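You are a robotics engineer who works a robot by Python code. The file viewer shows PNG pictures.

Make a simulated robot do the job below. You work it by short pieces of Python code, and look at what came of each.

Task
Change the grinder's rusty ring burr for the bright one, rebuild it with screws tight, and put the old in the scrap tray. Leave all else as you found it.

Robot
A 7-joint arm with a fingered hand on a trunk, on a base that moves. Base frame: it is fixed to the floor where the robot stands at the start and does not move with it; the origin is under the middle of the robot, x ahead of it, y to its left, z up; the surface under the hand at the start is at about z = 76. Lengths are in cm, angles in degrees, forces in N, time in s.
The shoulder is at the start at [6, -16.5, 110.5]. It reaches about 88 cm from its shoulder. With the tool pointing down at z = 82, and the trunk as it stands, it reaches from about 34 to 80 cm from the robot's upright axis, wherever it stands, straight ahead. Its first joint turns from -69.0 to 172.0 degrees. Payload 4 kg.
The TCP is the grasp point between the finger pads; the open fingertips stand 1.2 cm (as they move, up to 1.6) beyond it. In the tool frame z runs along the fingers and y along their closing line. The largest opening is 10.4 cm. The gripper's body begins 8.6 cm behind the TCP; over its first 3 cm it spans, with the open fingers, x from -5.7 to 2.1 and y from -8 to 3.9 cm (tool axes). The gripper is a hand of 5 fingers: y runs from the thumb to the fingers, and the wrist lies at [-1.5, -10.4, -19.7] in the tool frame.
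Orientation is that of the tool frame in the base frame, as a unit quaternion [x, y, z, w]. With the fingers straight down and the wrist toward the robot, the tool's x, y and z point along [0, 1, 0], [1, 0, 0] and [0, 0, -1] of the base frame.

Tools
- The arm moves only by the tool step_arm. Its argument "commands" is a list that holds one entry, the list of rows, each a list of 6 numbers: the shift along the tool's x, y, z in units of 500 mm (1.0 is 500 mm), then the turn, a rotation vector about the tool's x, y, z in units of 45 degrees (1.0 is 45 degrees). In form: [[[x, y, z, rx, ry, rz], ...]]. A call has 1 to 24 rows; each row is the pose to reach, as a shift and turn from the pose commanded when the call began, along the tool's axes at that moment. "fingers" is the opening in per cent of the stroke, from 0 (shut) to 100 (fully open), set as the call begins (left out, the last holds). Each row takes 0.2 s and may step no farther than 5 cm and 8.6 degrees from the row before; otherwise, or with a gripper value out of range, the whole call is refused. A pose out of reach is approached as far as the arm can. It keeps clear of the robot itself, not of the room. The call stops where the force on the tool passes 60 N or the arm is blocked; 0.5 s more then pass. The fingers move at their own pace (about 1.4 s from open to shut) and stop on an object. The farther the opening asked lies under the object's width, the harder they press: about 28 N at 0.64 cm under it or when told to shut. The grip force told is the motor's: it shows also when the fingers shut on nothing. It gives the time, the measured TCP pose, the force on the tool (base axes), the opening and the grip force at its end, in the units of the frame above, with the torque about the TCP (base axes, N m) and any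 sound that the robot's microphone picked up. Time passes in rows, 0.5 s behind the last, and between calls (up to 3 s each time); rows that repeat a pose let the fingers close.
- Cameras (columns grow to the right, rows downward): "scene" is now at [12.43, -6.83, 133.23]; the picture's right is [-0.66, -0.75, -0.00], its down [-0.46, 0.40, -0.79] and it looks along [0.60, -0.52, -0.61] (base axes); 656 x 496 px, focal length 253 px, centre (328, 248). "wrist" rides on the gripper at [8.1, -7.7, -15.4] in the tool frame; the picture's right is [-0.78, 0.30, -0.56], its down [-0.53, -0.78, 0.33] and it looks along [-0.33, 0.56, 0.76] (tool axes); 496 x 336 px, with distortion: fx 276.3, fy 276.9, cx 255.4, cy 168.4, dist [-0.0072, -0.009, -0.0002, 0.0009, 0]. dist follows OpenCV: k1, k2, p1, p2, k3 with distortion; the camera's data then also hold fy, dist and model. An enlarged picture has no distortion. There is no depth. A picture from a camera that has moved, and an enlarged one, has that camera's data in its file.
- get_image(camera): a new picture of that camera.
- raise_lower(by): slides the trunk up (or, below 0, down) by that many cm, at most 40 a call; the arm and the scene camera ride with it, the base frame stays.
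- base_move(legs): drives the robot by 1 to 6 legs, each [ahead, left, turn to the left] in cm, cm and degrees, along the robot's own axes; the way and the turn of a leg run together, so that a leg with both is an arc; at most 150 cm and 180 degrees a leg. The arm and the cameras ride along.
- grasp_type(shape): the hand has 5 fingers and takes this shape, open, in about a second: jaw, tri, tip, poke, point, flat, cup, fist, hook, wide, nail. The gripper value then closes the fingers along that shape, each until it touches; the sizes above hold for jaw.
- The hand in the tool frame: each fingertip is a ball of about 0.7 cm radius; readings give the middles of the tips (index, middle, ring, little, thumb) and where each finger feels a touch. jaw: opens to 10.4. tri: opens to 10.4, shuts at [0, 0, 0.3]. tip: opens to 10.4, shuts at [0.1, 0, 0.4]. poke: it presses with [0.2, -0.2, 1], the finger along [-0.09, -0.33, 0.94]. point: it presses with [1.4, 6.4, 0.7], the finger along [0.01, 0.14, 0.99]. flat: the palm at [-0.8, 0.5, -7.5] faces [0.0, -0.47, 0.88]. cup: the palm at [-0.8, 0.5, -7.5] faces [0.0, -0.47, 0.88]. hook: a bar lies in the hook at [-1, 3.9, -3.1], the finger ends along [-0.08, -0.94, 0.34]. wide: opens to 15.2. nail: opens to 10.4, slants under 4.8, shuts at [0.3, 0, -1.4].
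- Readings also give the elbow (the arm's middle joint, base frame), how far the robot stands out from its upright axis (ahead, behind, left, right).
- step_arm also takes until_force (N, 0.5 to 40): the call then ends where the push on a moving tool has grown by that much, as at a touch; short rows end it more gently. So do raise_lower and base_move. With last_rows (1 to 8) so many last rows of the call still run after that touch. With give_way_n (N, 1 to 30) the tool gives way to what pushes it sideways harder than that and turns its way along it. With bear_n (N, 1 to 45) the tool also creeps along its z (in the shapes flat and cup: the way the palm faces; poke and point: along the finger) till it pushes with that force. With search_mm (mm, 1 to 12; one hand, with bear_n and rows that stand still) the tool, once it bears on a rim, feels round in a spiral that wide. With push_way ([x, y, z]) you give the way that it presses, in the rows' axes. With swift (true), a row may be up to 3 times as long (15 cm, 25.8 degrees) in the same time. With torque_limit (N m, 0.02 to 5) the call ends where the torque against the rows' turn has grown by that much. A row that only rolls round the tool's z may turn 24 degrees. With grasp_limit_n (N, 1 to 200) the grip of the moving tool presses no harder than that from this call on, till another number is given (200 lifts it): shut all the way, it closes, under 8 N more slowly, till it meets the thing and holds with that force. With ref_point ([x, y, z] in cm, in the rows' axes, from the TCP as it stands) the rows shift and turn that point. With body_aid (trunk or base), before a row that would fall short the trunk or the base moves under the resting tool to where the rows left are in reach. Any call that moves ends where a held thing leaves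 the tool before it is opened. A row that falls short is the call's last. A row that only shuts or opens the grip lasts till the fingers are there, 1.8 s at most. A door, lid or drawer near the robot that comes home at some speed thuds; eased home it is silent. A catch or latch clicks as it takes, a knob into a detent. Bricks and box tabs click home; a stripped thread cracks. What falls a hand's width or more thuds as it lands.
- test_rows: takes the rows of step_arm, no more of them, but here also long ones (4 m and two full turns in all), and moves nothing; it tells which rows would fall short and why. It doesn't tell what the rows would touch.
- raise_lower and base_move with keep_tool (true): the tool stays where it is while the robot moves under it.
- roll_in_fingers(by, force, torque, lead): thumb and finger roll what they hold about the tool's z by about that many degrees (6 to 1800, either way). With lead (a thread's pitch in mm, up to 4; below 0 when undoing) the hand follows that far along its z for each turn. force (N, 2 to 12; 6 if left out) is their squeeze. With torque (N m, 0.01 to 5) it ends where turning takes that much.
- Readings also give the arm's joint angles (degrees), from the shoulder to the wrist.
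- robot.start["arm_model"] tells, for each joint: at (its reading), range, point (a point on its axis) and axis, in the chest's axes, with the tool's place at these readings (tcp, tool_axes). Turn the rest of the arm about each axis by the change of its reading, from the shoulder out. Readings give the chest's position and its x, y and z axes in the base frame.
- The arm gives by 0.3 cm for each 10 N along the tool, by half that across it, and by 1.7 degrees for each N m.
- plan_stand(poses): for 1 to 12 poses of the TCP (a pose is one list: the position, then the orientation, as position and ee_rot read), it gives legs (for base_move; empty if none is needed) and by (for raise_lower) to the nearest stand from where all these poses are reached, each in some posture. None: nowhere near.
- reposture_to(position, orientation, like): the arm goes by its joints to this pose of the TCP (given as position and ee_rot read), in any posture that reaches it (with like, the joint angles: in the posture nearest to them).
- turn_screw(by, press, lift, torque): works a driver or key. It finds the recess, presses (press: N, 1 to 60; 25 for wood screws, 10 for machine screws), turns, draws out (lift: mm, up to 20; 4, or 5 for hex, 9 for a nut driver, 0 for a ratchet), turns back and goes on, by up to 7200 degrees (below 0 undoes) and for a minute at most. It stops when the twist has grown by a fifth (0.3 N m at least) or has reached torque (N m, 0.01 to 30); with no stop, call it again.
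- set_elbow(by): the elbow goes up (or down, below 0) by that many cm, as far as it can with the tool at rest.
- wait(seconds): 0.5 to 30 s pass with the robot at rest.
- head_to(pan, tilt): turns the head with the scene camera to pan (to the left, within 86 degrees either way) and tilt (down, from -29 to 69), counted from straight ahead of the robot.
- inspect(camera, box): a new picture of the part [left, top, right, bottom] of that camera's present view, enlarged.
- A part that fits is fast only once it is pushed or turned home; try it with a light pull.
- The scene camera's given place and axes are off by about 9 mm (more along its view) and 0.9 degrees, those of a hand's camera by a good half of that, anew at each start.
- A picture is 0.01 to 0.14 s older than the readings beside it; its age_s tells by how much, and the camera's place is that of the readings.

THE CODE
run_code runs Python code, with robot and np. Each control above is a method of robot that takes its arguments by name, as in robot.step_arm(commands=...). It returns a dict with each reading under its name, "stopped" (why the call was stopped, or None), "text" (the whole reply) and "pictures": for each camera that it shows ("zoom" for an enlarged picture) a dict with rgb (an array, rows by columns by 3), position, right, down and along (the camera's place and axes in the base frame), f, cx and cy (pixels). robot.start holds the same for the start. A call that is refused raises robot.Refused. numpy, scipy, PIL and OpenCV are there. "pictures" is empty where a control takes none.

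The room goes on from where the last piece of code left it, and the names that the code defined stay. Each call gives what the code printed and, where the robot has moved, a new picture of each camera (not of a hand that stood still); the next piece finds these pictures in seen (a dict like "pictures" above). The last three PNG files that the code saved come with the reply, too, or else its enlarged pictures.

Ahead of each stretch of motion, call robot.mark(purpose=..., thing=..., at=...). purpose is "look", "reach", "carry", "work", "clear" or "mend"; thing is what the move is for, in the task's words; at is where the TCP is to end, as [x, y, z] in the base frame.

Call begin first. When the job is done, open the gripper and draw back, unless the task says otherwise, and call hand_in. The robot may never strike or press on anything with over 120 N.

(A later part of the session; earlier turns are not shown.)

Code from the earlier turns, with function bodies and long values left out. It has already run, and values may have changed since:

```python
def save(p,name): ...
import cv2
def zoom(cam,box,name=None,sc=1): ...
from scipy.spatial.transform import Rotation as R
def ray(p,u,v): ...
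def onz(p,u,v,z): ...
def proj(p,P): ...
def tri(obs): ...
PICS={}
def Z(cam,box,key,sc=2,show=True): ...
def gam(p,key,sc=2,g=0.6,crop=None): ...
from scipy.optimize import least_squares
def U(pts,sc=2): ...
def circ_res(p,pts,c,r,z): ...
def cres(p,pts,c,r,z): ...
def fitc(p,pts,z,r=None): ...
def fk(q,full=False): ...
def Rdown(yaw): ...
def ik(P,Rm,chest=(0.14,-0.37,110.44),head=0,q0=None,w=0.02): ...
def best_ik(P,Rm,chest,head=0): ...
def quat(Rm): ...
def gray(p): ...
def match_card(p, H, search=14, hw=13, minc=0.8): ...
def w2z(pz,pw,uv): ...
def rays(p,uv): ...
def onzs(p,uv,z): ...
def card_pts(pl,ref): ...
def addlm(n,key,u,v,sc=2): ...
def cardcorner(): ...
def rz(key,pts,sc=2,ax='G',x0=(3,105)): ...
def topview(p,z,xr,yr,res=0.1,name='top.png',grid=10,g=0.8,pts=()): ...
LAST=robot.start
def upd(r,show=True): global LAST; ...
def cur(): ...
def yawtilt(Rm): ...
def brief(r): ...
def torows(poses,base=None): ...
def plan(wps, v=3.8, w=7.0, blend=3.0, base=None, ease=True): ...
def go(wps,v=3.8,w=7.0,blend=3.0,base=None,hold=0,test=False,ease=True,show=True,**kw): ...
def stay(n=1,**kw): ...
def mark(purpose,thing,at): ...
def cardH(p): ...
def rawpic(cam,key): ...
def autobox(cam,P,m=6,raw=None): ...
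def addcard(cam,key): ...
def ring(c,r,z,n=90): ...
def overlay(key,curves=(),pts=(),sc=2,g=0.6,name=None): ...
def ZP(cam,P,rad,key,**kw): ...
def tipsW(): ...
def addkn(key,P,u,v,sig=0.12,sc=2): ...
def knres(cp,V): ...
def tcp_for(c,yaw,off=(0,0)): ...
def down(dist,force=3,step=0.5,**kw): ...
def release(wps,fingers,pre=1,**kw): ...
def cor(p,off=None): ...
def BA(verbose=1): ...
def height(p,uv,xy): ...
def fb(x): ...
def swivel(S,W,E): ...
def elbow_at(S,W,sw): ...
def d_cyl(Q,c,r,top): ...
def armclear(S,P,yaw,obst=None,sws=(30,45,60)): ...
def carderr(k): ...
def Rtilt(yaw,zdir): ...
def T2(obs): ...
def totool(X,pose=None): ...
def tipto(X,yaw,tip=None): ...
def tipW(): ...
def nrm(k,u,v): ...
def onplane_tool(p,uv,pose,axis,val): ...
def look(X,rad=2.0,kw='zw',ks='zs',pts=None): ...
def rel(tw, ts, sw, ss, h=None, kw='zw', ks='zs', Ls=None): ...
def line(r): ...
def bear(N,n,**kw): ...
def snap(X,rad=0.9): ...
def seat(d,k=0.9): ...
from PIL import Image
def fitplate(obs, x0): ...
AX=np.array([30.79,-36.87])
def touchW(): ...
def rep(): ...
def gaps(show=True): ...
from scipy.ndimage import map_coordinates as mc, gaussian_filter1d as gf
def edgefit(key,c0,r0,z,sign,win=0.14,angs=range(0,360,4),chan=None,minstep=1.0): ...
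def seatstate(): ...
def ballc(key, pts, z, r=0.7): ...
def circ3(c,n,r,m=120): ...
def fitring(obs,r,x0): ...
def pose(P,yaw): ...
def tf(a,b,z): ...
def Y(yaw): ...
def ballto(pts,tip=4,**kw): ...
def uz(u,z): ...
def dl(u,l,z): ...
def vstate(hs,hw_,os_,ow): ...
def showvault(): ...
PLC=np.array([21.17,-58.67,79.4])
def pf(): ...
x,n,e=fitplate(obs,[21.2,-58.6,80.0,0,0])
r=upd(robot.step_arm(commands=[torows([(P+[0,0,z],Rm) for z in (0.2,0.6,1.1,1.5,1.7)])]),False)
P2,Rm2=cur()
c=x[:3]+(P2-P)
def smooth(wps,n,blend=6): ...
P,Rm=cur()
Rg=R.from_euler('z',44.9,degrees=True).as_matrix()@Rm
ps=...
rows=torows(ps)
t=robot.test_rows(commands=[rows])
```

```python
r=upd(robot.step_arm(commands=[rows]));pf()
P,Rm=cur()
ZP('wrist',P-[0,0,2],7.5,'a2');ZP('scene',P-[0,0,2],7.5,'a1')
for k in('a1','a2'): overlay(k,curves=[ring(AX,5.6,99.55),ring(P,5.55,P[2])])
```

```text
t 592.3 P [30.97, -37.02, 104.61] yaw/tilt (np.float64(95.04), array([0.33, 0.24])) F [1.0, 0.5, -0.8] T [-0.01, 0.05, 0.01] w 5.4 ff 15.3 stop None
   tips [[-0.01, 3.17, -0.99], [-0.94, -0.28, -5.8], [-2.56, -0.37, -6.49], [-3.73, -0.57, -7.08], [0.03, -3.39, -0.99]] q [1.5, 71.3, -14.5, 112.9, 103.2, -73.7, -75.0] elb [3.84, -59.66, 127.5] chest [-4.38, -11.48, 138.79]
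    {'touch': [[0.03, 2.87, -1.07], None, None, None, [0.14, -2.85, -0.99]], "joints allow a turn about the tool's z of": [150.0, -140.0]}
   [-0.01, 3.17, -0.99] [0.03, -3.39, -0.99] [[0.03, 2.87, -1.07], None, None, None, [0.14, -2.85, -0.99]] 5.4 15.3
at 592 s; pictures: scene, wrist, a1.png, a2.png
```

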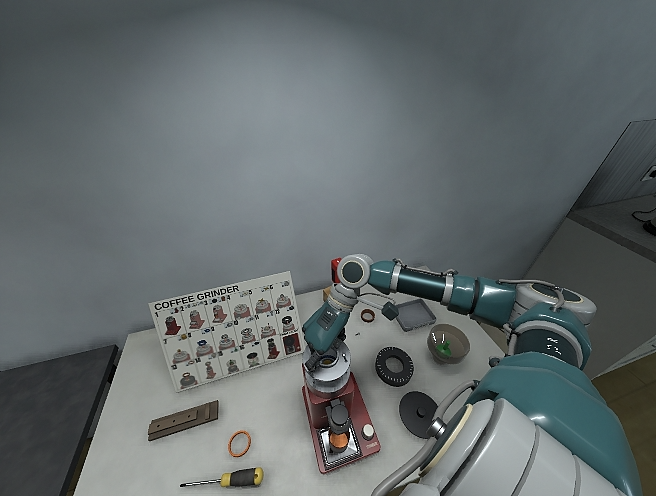

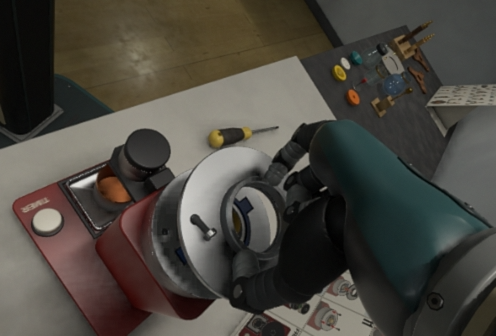

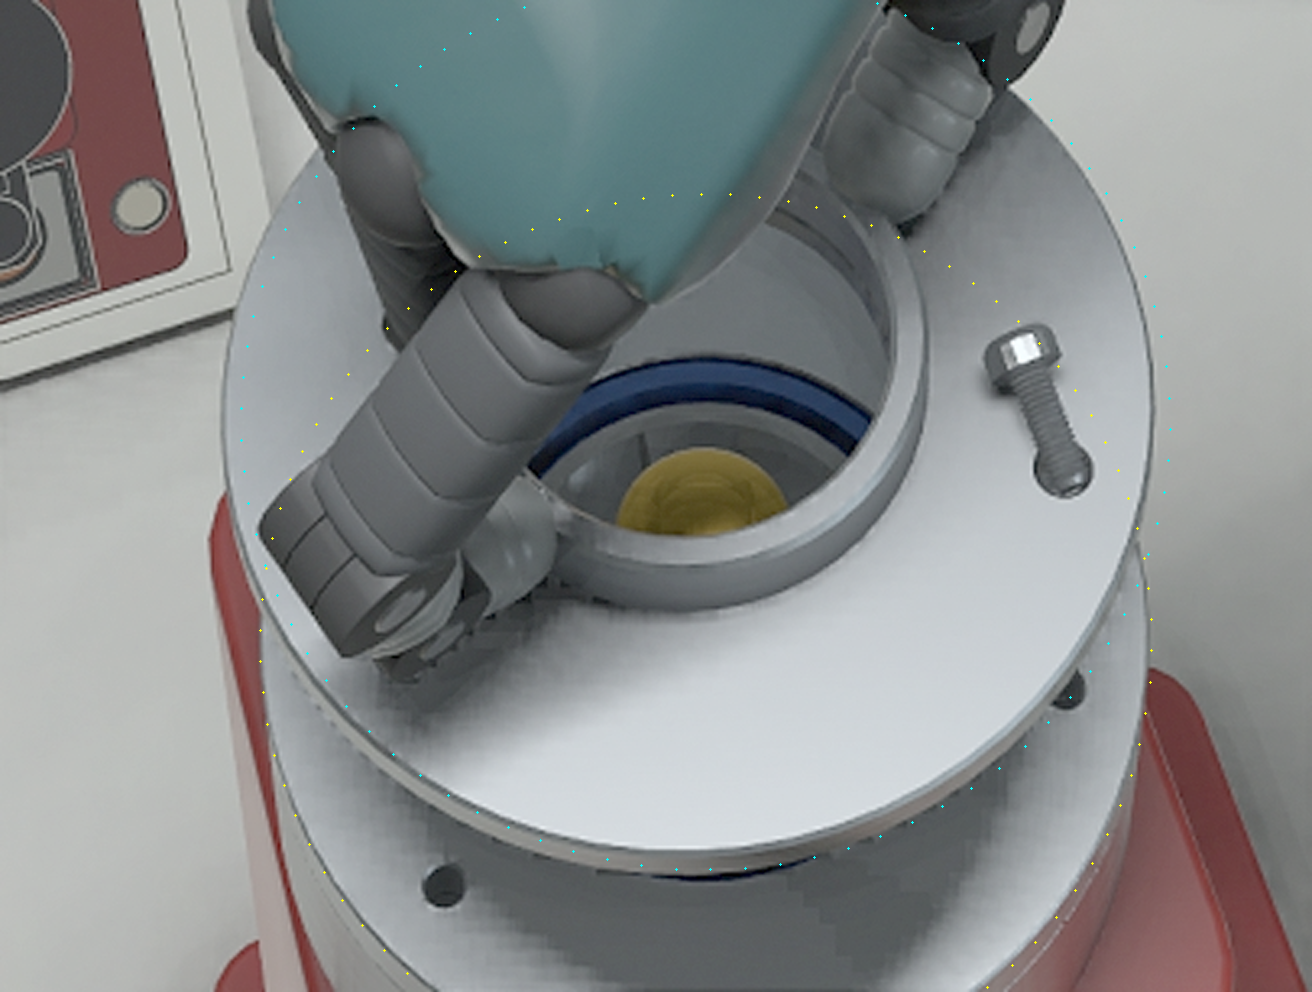

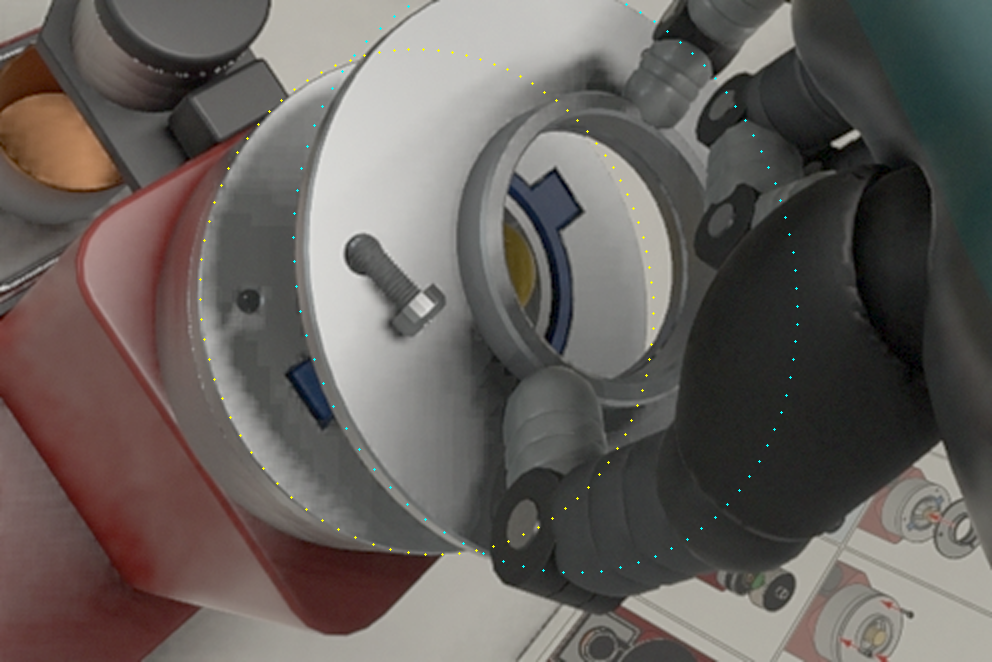

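```python
def snap(key,C,n_,r,sel,win=7,sign=0,pad=0):
    # edge points near the projected circle (2x png coords); sel: list of angle ranges (deg, base frame)
    p=PICS[key];pc=cor(p);a=np.asarray(p['rgb']).astype(float).mean(2);out=[]
    n_=np.array(n_,float);ax=np.cross([0,1,0],n_);ax/=np.linalg.norm(ax);ay=np.cross(n_,ax)
    for a0,a1 in sel:
        for ang in np.arange(a0,a1,4.):
            d_=np.cos(np.radians(ang))*ax+np.sin(np.radians(ang))*ay
            rs=np.arange(r-win*0.02,r+win*0.02,0.005);uv=proj(pc,C+rs[:,None]*d_)
            if uv.min()<1 or uv[:,0].max()>a.shape[1]-2 or uv[:,1].max()>a.shape[0]-2: continue
            g=np.gradient(gf(mc(a,[uv[:,1],uv[:,0]],order=1),2.5));g=abs(g) if sign==0 else g*sign
            i=np.argmax(g)
            if 2<i<len(rs)-3 and g[i]>0.15: out.append((uv[i]+0.5)*2-0.5)
    return np.array(out)
oS=[('a1',[(325,150),(262,235),(228,350),(228,470),(262,600),(330,710),(450,800),(600,845),(720,850),(870,808),(1000,722),(1100,595),(1148,450),(1145,320),(1105,205),(1030,110)],5.53,0),
('a1',[(800,178),(850,222),(885,290),(893,350),(878,415),(835,478),(770,520),(690,536),(610,525),(550,492)],2.44,1.0)]
oW=[('a2',[(430,3),(375,48),(335,110),(312,200),(312,290),(335,380),(380,465),(440,530)],5.53,0),
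('a2',[(600,113),(560,115),(525,145),(504,200),(507,270),(535,330),(575,368),(625,377),(668,355),(690,300)],2.44,1.0)]
for o in (oS,oW,oS+oW):
    x,n,e=fitplate(o,[31.2,-37.0,104.6,0,0.05]);print(x.round(3),n.round(3),round(e,3),np.degrees(np.arccos(n[2])).round(1),'tool',((x[:3]-P)@Rm).round(2))
for k,uv in (('a1',(1063,467)),('a2',(362,254))):
    o_,d_=rays(cor(PICS[k]),U([uv]));Q=(o_+d_*(((x[:3]-o_)@n)/(d_@n))[:,None])[0];v=Q-x[:3];print(k,Q,np.linalg.norm(v),np.degrees(np.arctan2(v[1],v[0])))
print(onzs(cor(PICS['a1']),U([(444,886),(1065,690)]),99.55),onzs(cor(PICS['a2']),U([(248,301)]),99.55))
for k in('a1','a2'): overlay(k,curves=[circ3(x[:3],n,5.53),circ3(x[:3]+n,n,2.44)])
```

```text
[ 31.07 -36.81 104.89  -0.     0.05] [0.05 0.   1.  ] 0.039 2.9 tool [-0.11  0.2  -0.28]
[ 31.05 -36.95 104.08  -0.04   0.14] [0.14 0.04 0.99] 0.04 8.3 tool [-0.08  0.06  0.53]
[ 31.18 -36.95 104.48   0.01   0.03] [ 0.03 -0.01  1.  ] 0.103 2.0 tool [-0.21  0.05  0.13]
a1 [ 27.48 -39.6  104.59] 4.552909765320833 -144.4029795880442
a2 [ 27.38 -39.55 104.59] 4.605070548040699 -145.63878990307919
[[ 30.31 -32.3   99.55]
 [ 27.11 -39.6   99.55]] [[ 27.07 -39.71  99.55]]
at 592 s; pictures: a1.png, a2.png
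```

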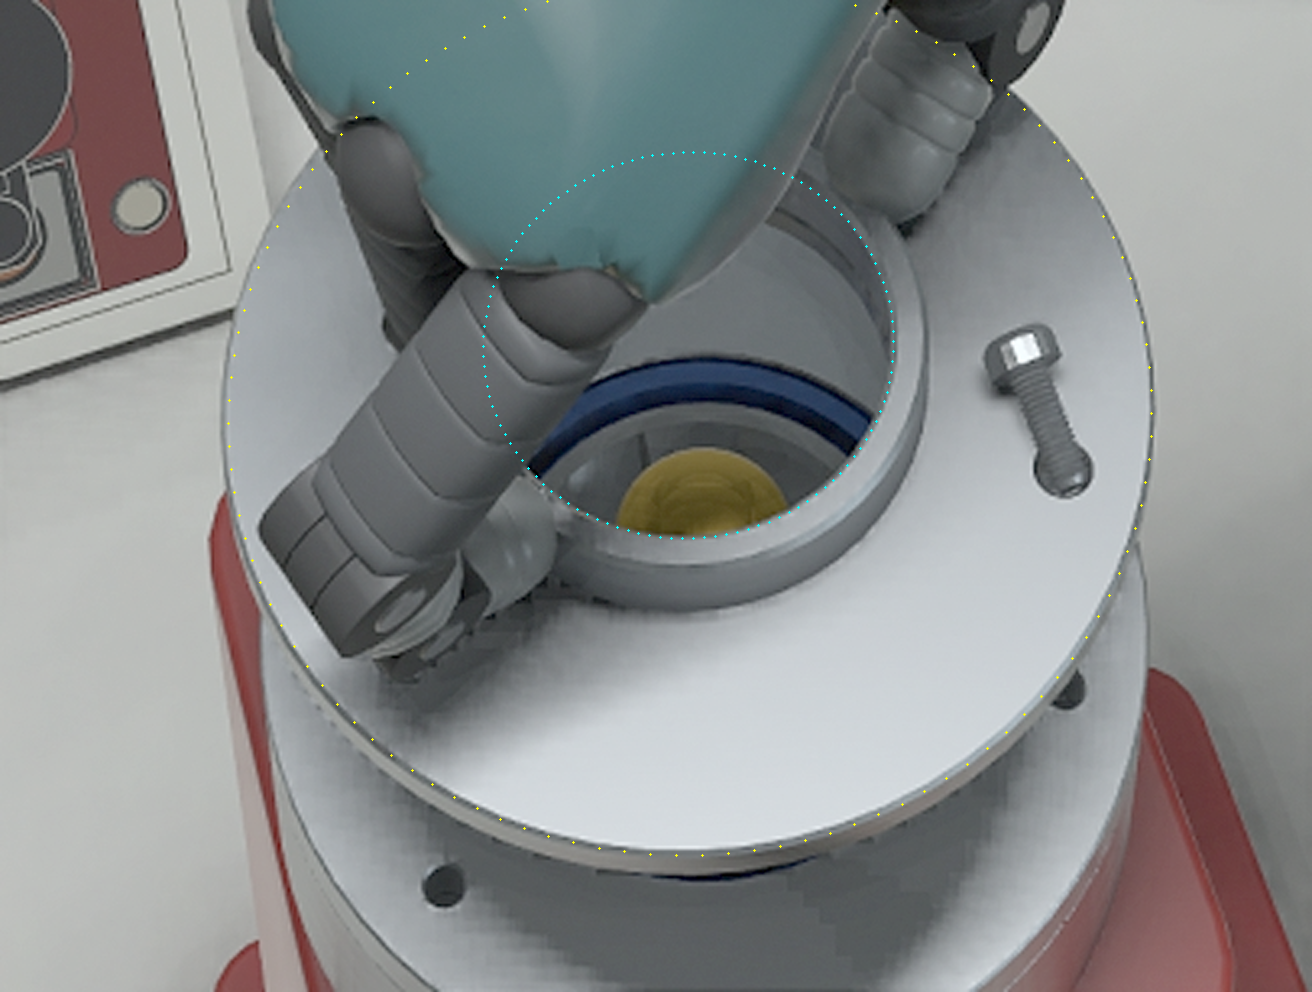

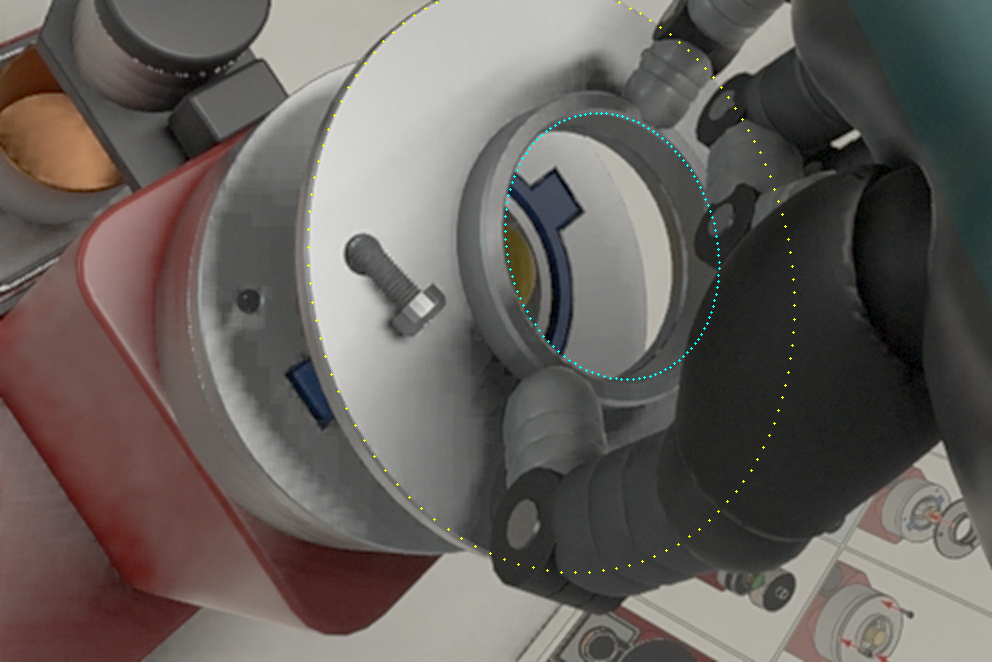

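```python
P,Rm=cur()
R1=R.from_euler('z',1.0,degrees=True).as_matrix()@Rm
G=P+[-0.36,0.05,-3.2]
ps=smooth([(G+[0,0,1.8],R1),(G,R1)],7,blend=0.8)
r=upd(robot.step_arm(commands=[torows(ps+[ps[-1]])]));P,Rm=cur()
ZP('wrist',P-[0,0,0.5],6.5,'a2');ZP('scene',P-[0,0,0.5],6.5,'a1')
for k in('a1','a2'): overlay(k,curves=[ring([30.82,-36.88],5.6,99.55),circ3(P+Rm@[-0.2,0.08,0.06],[0.04,0,1],5.53)])
```

```text
t 594.0 P [30.58, -37.16, 101.4] yaw/tilt (np.float64(96.07), array([0.22, 0.13])) F [0.2, -0.1, -1.3] T [0.0, -0.03, -0.01] w 5.4 ff 15.1 stop None
   tips [[-0.01, 3.17, -0.99], [-0.94, -0.28, -5.8], [-2.56, -0.37, -6.49], [-3.73, -0.57, -7.08], [0.03, -3.39, -0.99]] q [0.4, 68.8, -16.7, 110.4, 100.7, -72.9, -78.6] elb [3.83, -58.82, 125.89] chest [-4.39, -11.47, 138.79]
    {'touch': [[0.02, 2.87, -0.95], None, None, None, [0.01, -2.94, -0.98]], "joints allow a turn about the tool's z of": [190.0, -140.0]}
at 594 s; pictures: scene, wrist, a1.png, a2.png
```

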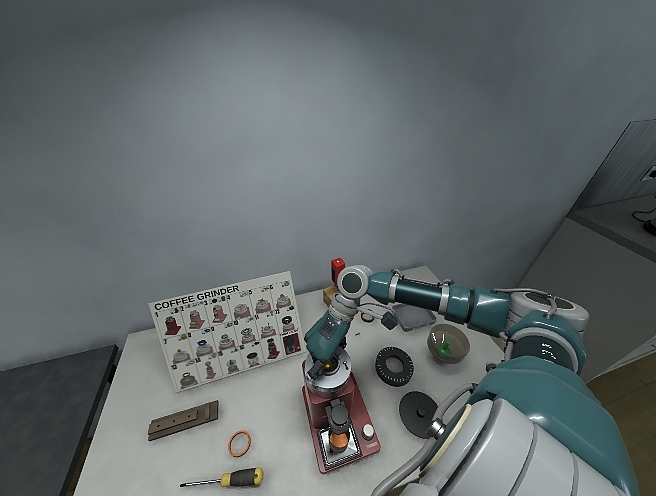

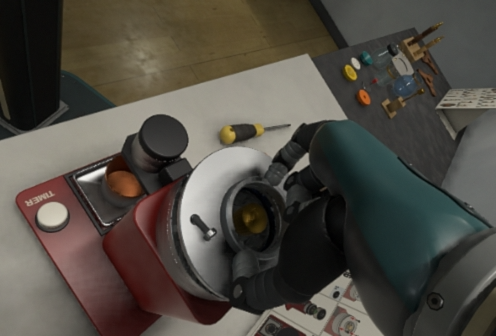

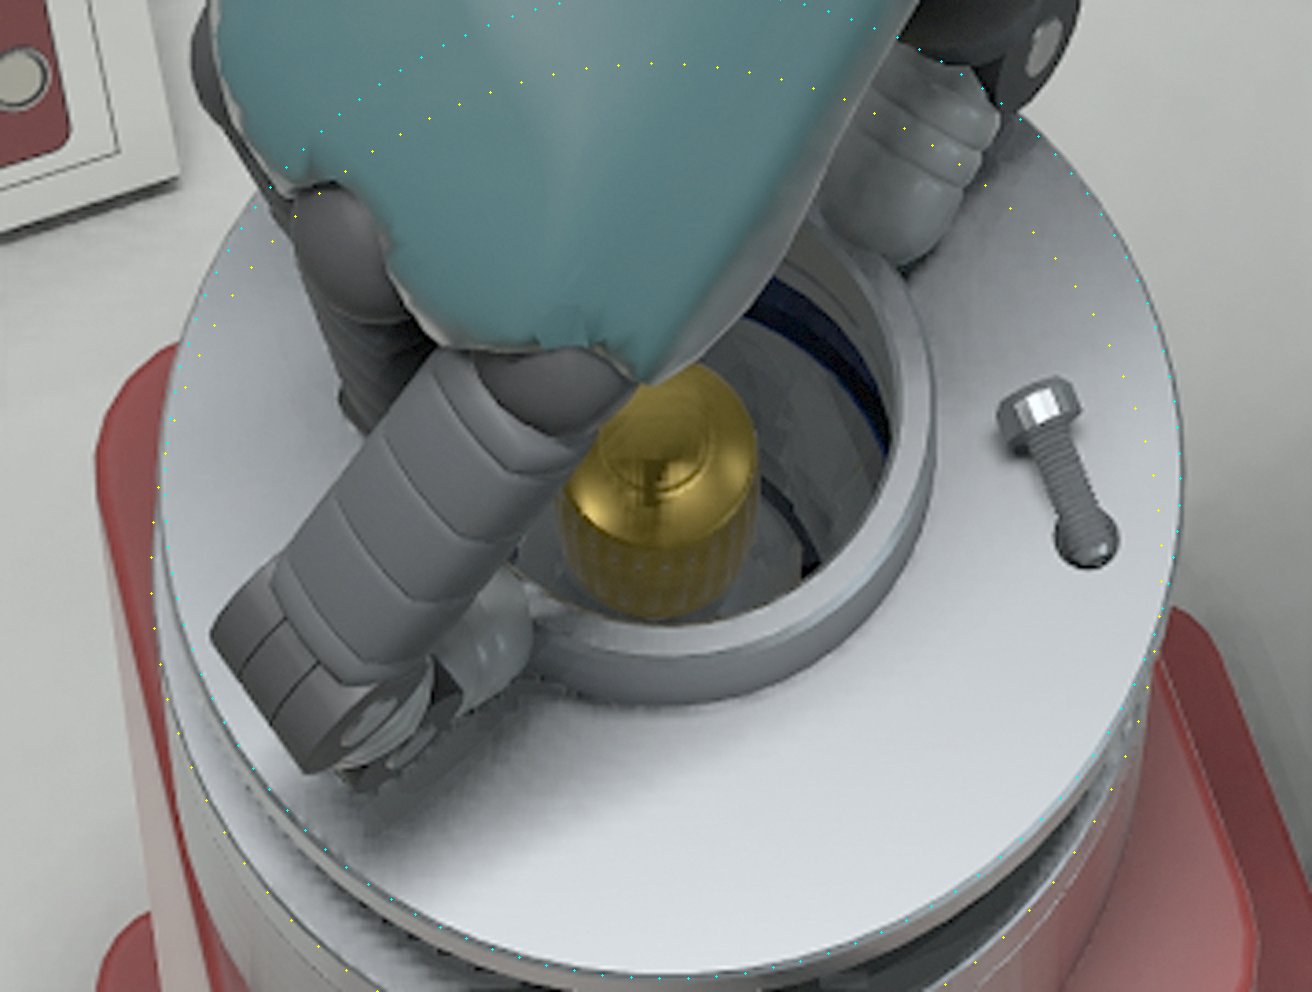

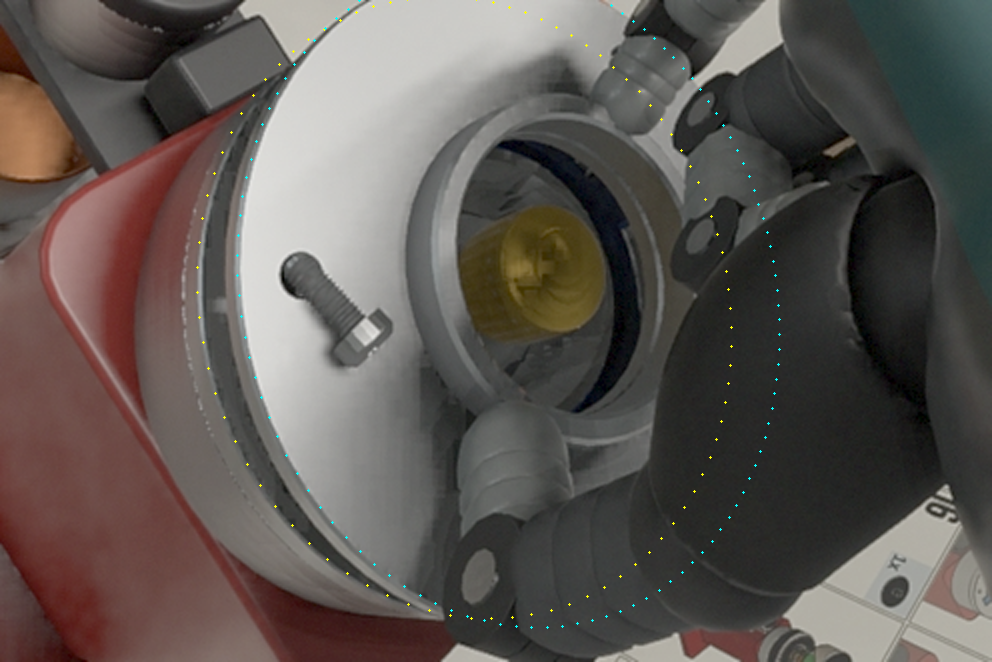

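```python
def alignfit(C0,n0,hS,hW,selS=((-110,200),),show=True):
    A0=np.array([30.82,-36.88,99.55]);up=np.array([0,0,1.])
    # housing rim in each camera
    hs=snap('a1',A0,up,5.57,[(75,125),(160,195)],win=8);hw=snap('a2',A0,up,5.57,[(165,265)],win=8)
    ps_=snap('a1',C0,n0,5.55,[(15,85),(115,275)],win=7,sign=-1);pw_=snap('a2',C0,n0,5.55,[(150,265)],win=7,sign=-1)
    bs=snap('a1',C0+n0,n0,2.44,[(115,270)],win=7,sign=1);bw=snap('a2',C0+n0,n0,2.44,[(130,250)],win=7,sign=1)
    for k,L in (('a1',(hs,ps_,bs)),('a2',(hw,pw_,bw))):
        im=cv2.resize(((np.asarray(PICS[k]['rgb'])/255.)**0.6*255).astype(np.uint8),None,fx=2,fy=2,interpolation=cv2.INTER_CUBIC)
        for Q,c in zip(L,((255,255,0),(0,255,255),(255,0,255))):
            for u,v in Q: cv2.circle(im,(int(u),int(v)),2,c,-1)
        Image.fromarray(im).save(k+'.png')
    def rc(k,pts,z,r):
        Q=onzs(cor(PICS[k]),U(pts),z)[:,:2];s=least_squares(lambda x:np.linalg.norm(Q-x,axis=1)-r,A0[:2],loss='cauchy',f_scale=0.02);return s.x
    print('housing s,w',rc('a1',hs,99.55,5.57).round(3),rc('a2',hw,99.55,5.57).round(3))
    for o in ([('a1',ps_,5.55,0),('a1',bs,2.44,1.0)],[('a2',pw_,5.55,0),('a2',bw,2.44,1.0)],[('a1',ps_,5.55,0),('a1',bs,2.44,1.0),('a2',pw_,5.55,0),('a2',bw,2.44,1.0)]):
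        x,n,e=fitplate(o,[*C0,-n0[1],n0[0]]);print(x.round(3),n.round(3),round(e,3))
    for k,uv in (('a1',hS),('a2',hW)):
        o_,d_=rays(cor(PICS[k]),U([uv]));Q=(o_+d_*(((x[:3]-o_)@n)/(d_@n))[:,None])[0];v=Q-x[:3];print(k,Q,np.linalg.norm(v).round(2),np.degrees(np.arctan2(v[1],v[0])).round(1))
    return x,n
x,n=alignfit(P+Rm@[-0.2,0.08,0.06],np.array([0.04,0,0.9992]),(1088,537),(300,274))
```

```text
housing s,w [ 30.86 -36.91] [ 30.93 -36.98]
[ 30.83 -37.12 101.22   0.01   0.02] [ 0.02 -0.01  1.  ] 0.042
[ 30.9  -36.88 100.81   0.01   0.07] [ 0.07 -0.01  1.  ] 0.018
[ 30.84 -37.11 101.28  -0.01   0.02] [0.02 0.01 1.  ] 0.048
a1 [ 27.09 -39.82 101.37] 4.63 -144.1
a2 [ 27.11 -39.71 101.37] 4.55 -145.1
at 594 s; pictures: a1.png, a2.png
```

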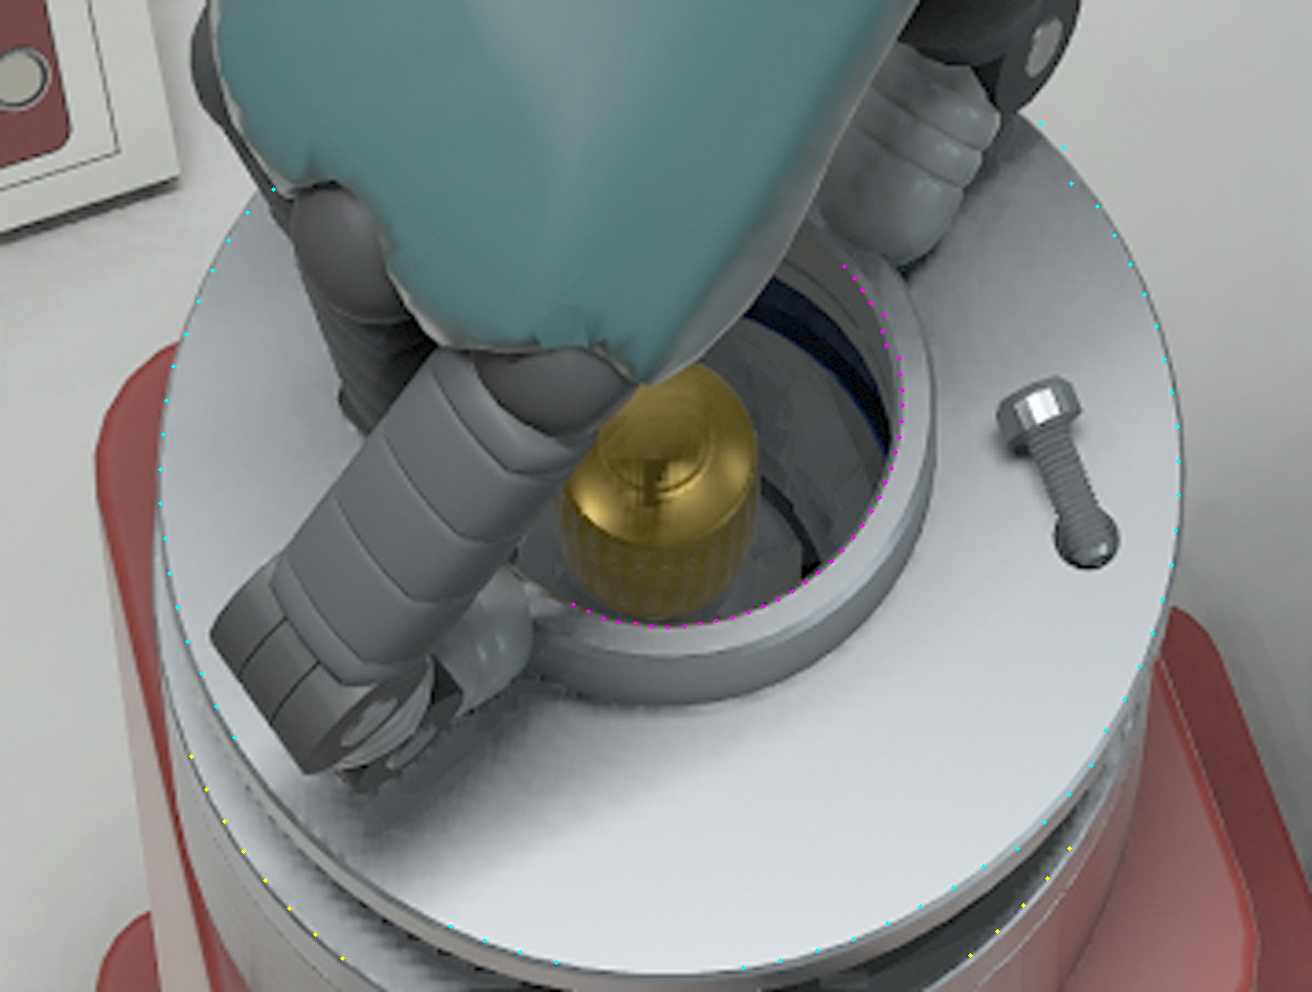

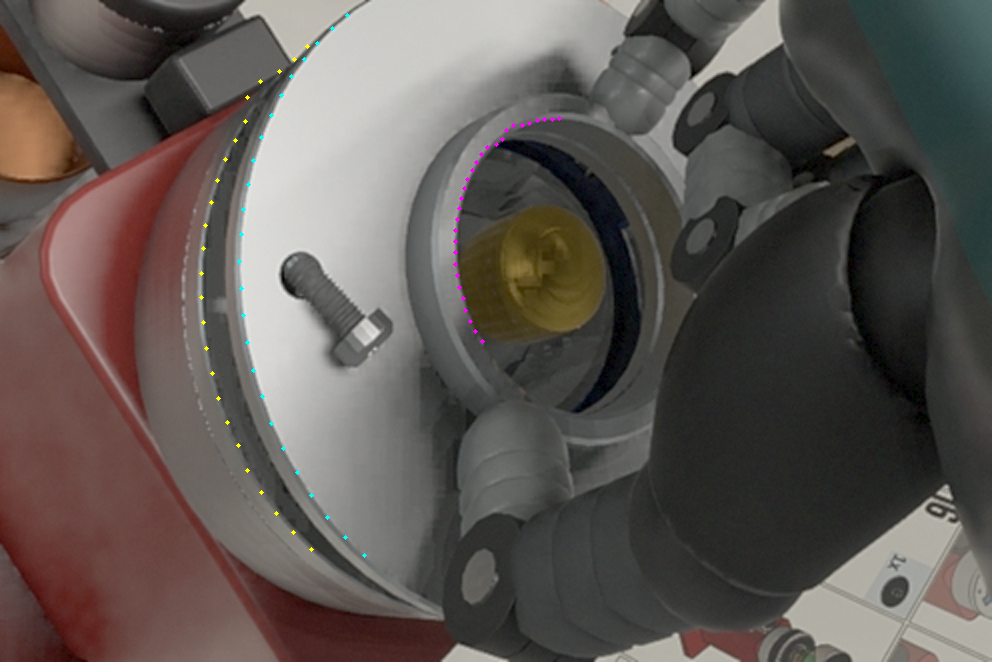

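```python
P,Rm=cur();P0=P.copy()
r=upd(robot.step_arm(commands=[torows([(P+[0,0.12,-0.08],Rm),(P+[0,0.21,-0.17],Rm),(P+[0,0.21,-0.2],Rm)])]),False);line(r);P,Rm=cur()
ZP('wrist',P-[0,0,0.5],6.5,'a2');ZP('scene',P-[0,0,0.5],6.5,'a1')
C0=x[:3]+P-P0
h2=C0+4.6*Y(-144.1)+[0,0,0.08]
x,n=alignfit(C0,np.array([0.025,0,0.9997]),*[tuple((proj(cor(PICS[k]),h2)+0.5)*2-0.5) for k in('a1','a2')])
print([((proj(cor(PICS[k]),h2)+0.5)*2-0.5) for k in('a1','a2')])
```

```text
t 595.1 P [30.67, -36.86, 101.22] F [0.5, -0.2, -1.2] mean None T [0.03, -0.01, -0.01] None None
housing s,w [ 30.86 -36.86] [ 30.91 -36.83]
[ 30.87 -36.87 101.01  -0.01   0.01] [0.01 0.01 1.  ] 0.046
[ 30.83 -36.61 100.67  -0.     0.09] [0.09 0.   1.  ] 0.055
[ 30.82 -36.82 101.15  -0.01   0.01] [0.01 0.01 1.  ] 0.052
a1 [ 27.19 -39.49 101.23] 4.51 -143.7
a2 [ 27.19 -39.52 101.23] 4.53 -143.3
[array([1080.89,  535.12]), array([297.99, 280.58])]
at 595 s; pictures: scene, wrist, a1.png, a2.png
```

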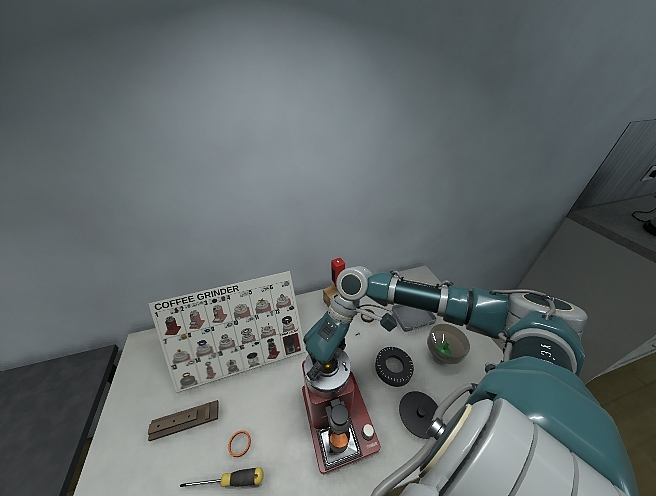

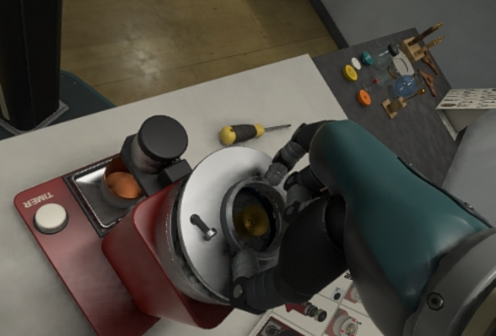

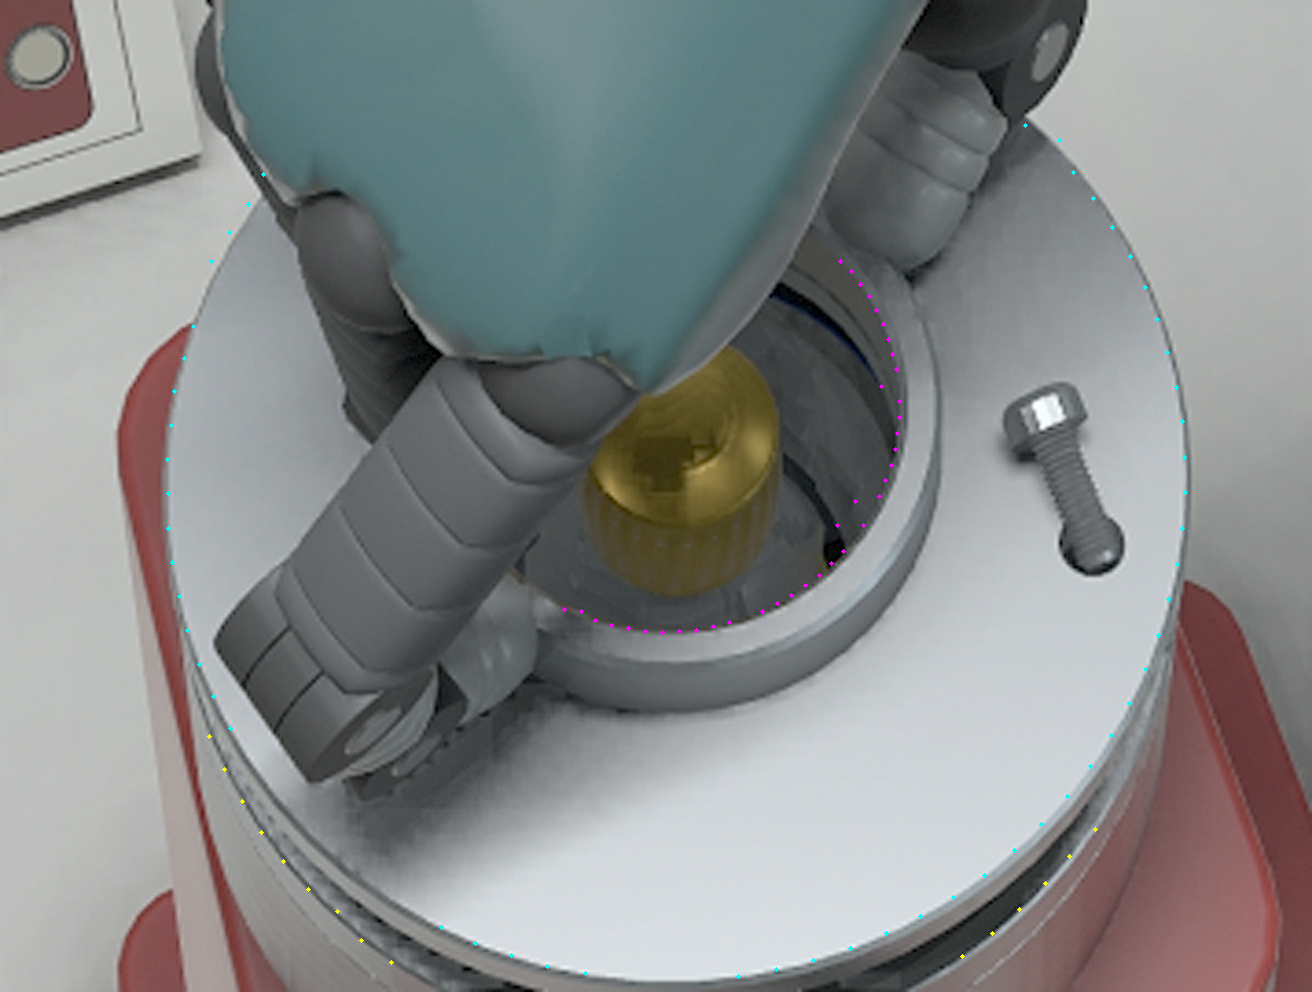

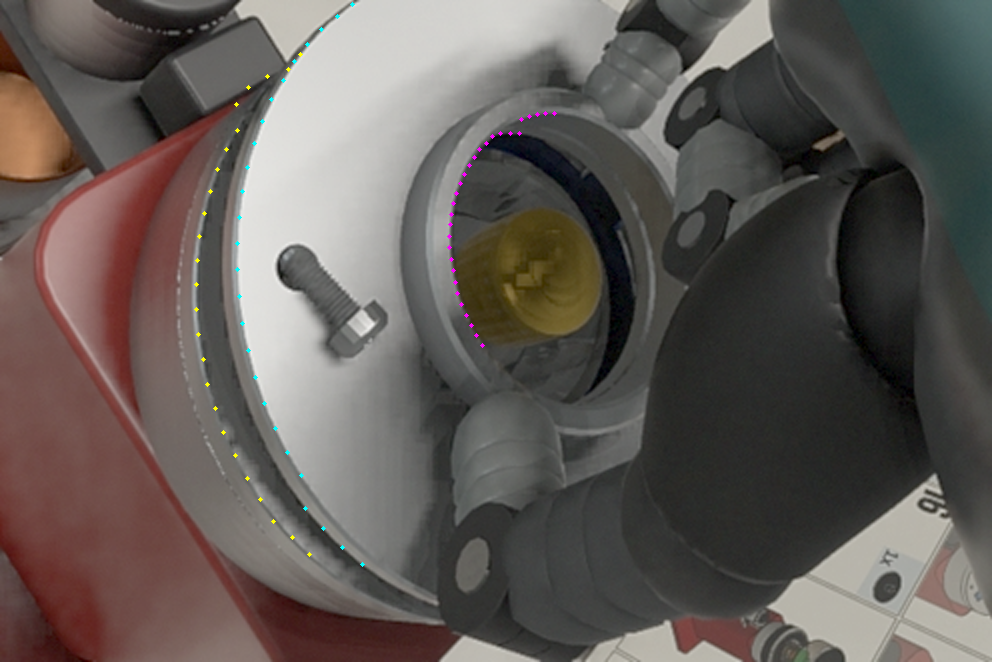

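```python
r=upd(robot.raise_lower(by=-1.2,until_force=3),False);line(r);pf();P,Rm=cur()
ZP('wrist',P-[0,0,0.0],6.5,'a2');ZP('scene',P-[0,0,0.0],6.5,'a1')
for k in('a1','a2'): overlay(k,curves=[ring([30.83,-36.88],5.55,100.0),ring([27.12,-39.61],0.35,100.0,24),ring([30.31,-32.31],0.35,100.0,24)])
```

```text
t 596.4 P [30.72, -36.88, 100.0] F [0.6, -0.2, -0.1] mean None T [-0.03, -0.04, -0.03] None None
   [-0.01, 3.17, -0.99] [0.03, -3.39, -0.99] [[-0.02, 2.88, -1.05], None, None, None, [0.02, -2.93, -1.03]] 5.4 15.4
at 596 s; pictures: scene, wrist, a1.png, a2.png
```

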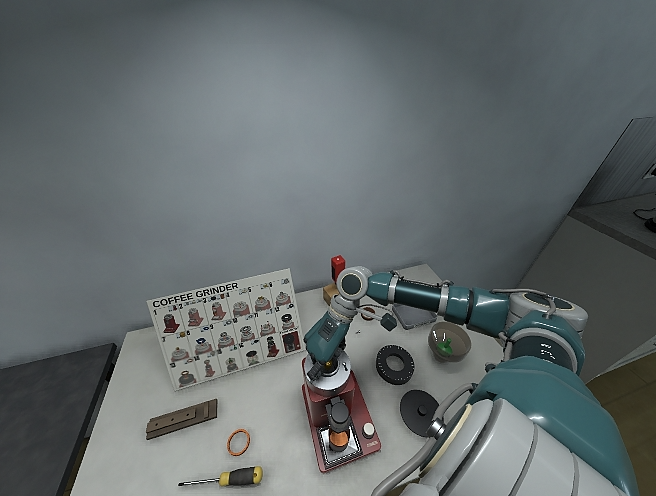

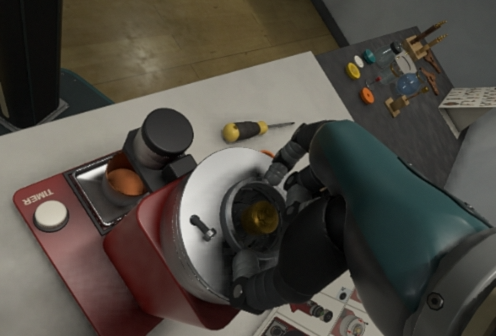

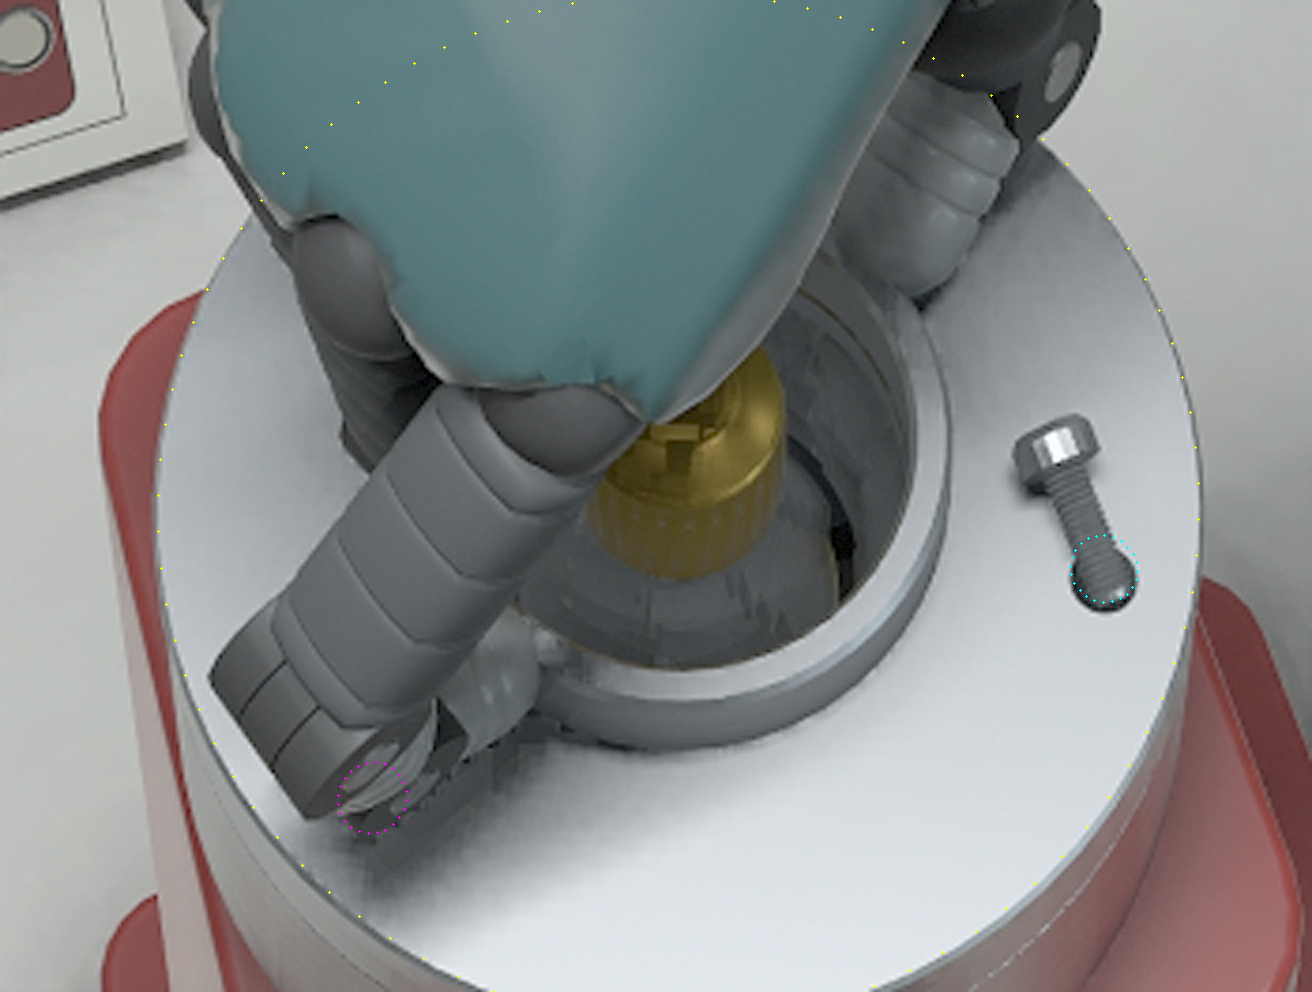

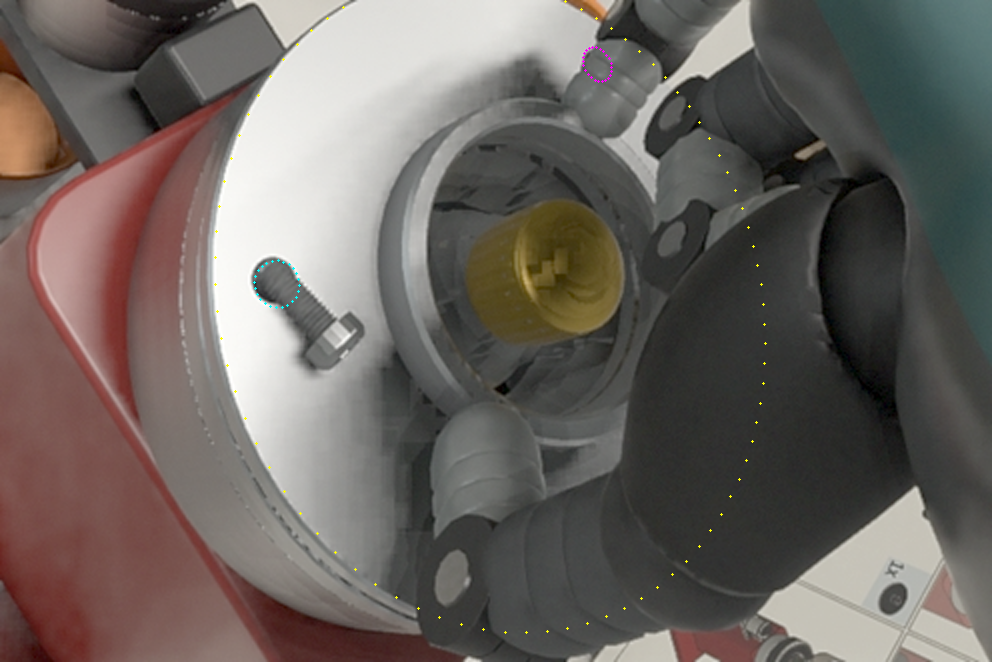

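```python
P,Rm=cur()
mark('clear','burr plate',P+[0,0,1.2])
r=upd(robot.step_arm(commands=[torows([(P+[0,0,z],Rm) for z in (0.15,0.3,0.4)])],fingers=58),False);line(r);pf()
if not LAST.get('touch'):
    r=upd(robot.raise_lower(by=1.0),False);line(r);pf()
ZP('wrist',np.array([*AX,100]),6.5,'a2');ZP('scene',np.array([*AX,100]),6.5,'a1')
for k in('a1','a2'): overlay(k,curves=[ring([30.83,-36.88],5.55,100.0),ring([27.12,-39.61],0.35,100.0,24),ring([30.31,-32.31],0.35,100.0,24)])
```

```text
t 597.5 P [30.55, -36.84, 100.42] F [-0.8, -1.0, 3.3] mean None T [-0.09, -0.04, -0.03] None None
   [-0.01, 3.56, -0.52] [-0.09, -3.53, -0.49] [None, None, None, None, [-0.37, -3.4, 0.36]] 5.98 0.0
at 598 s; pictures: scene, wrist, a1.png, a2.png
```

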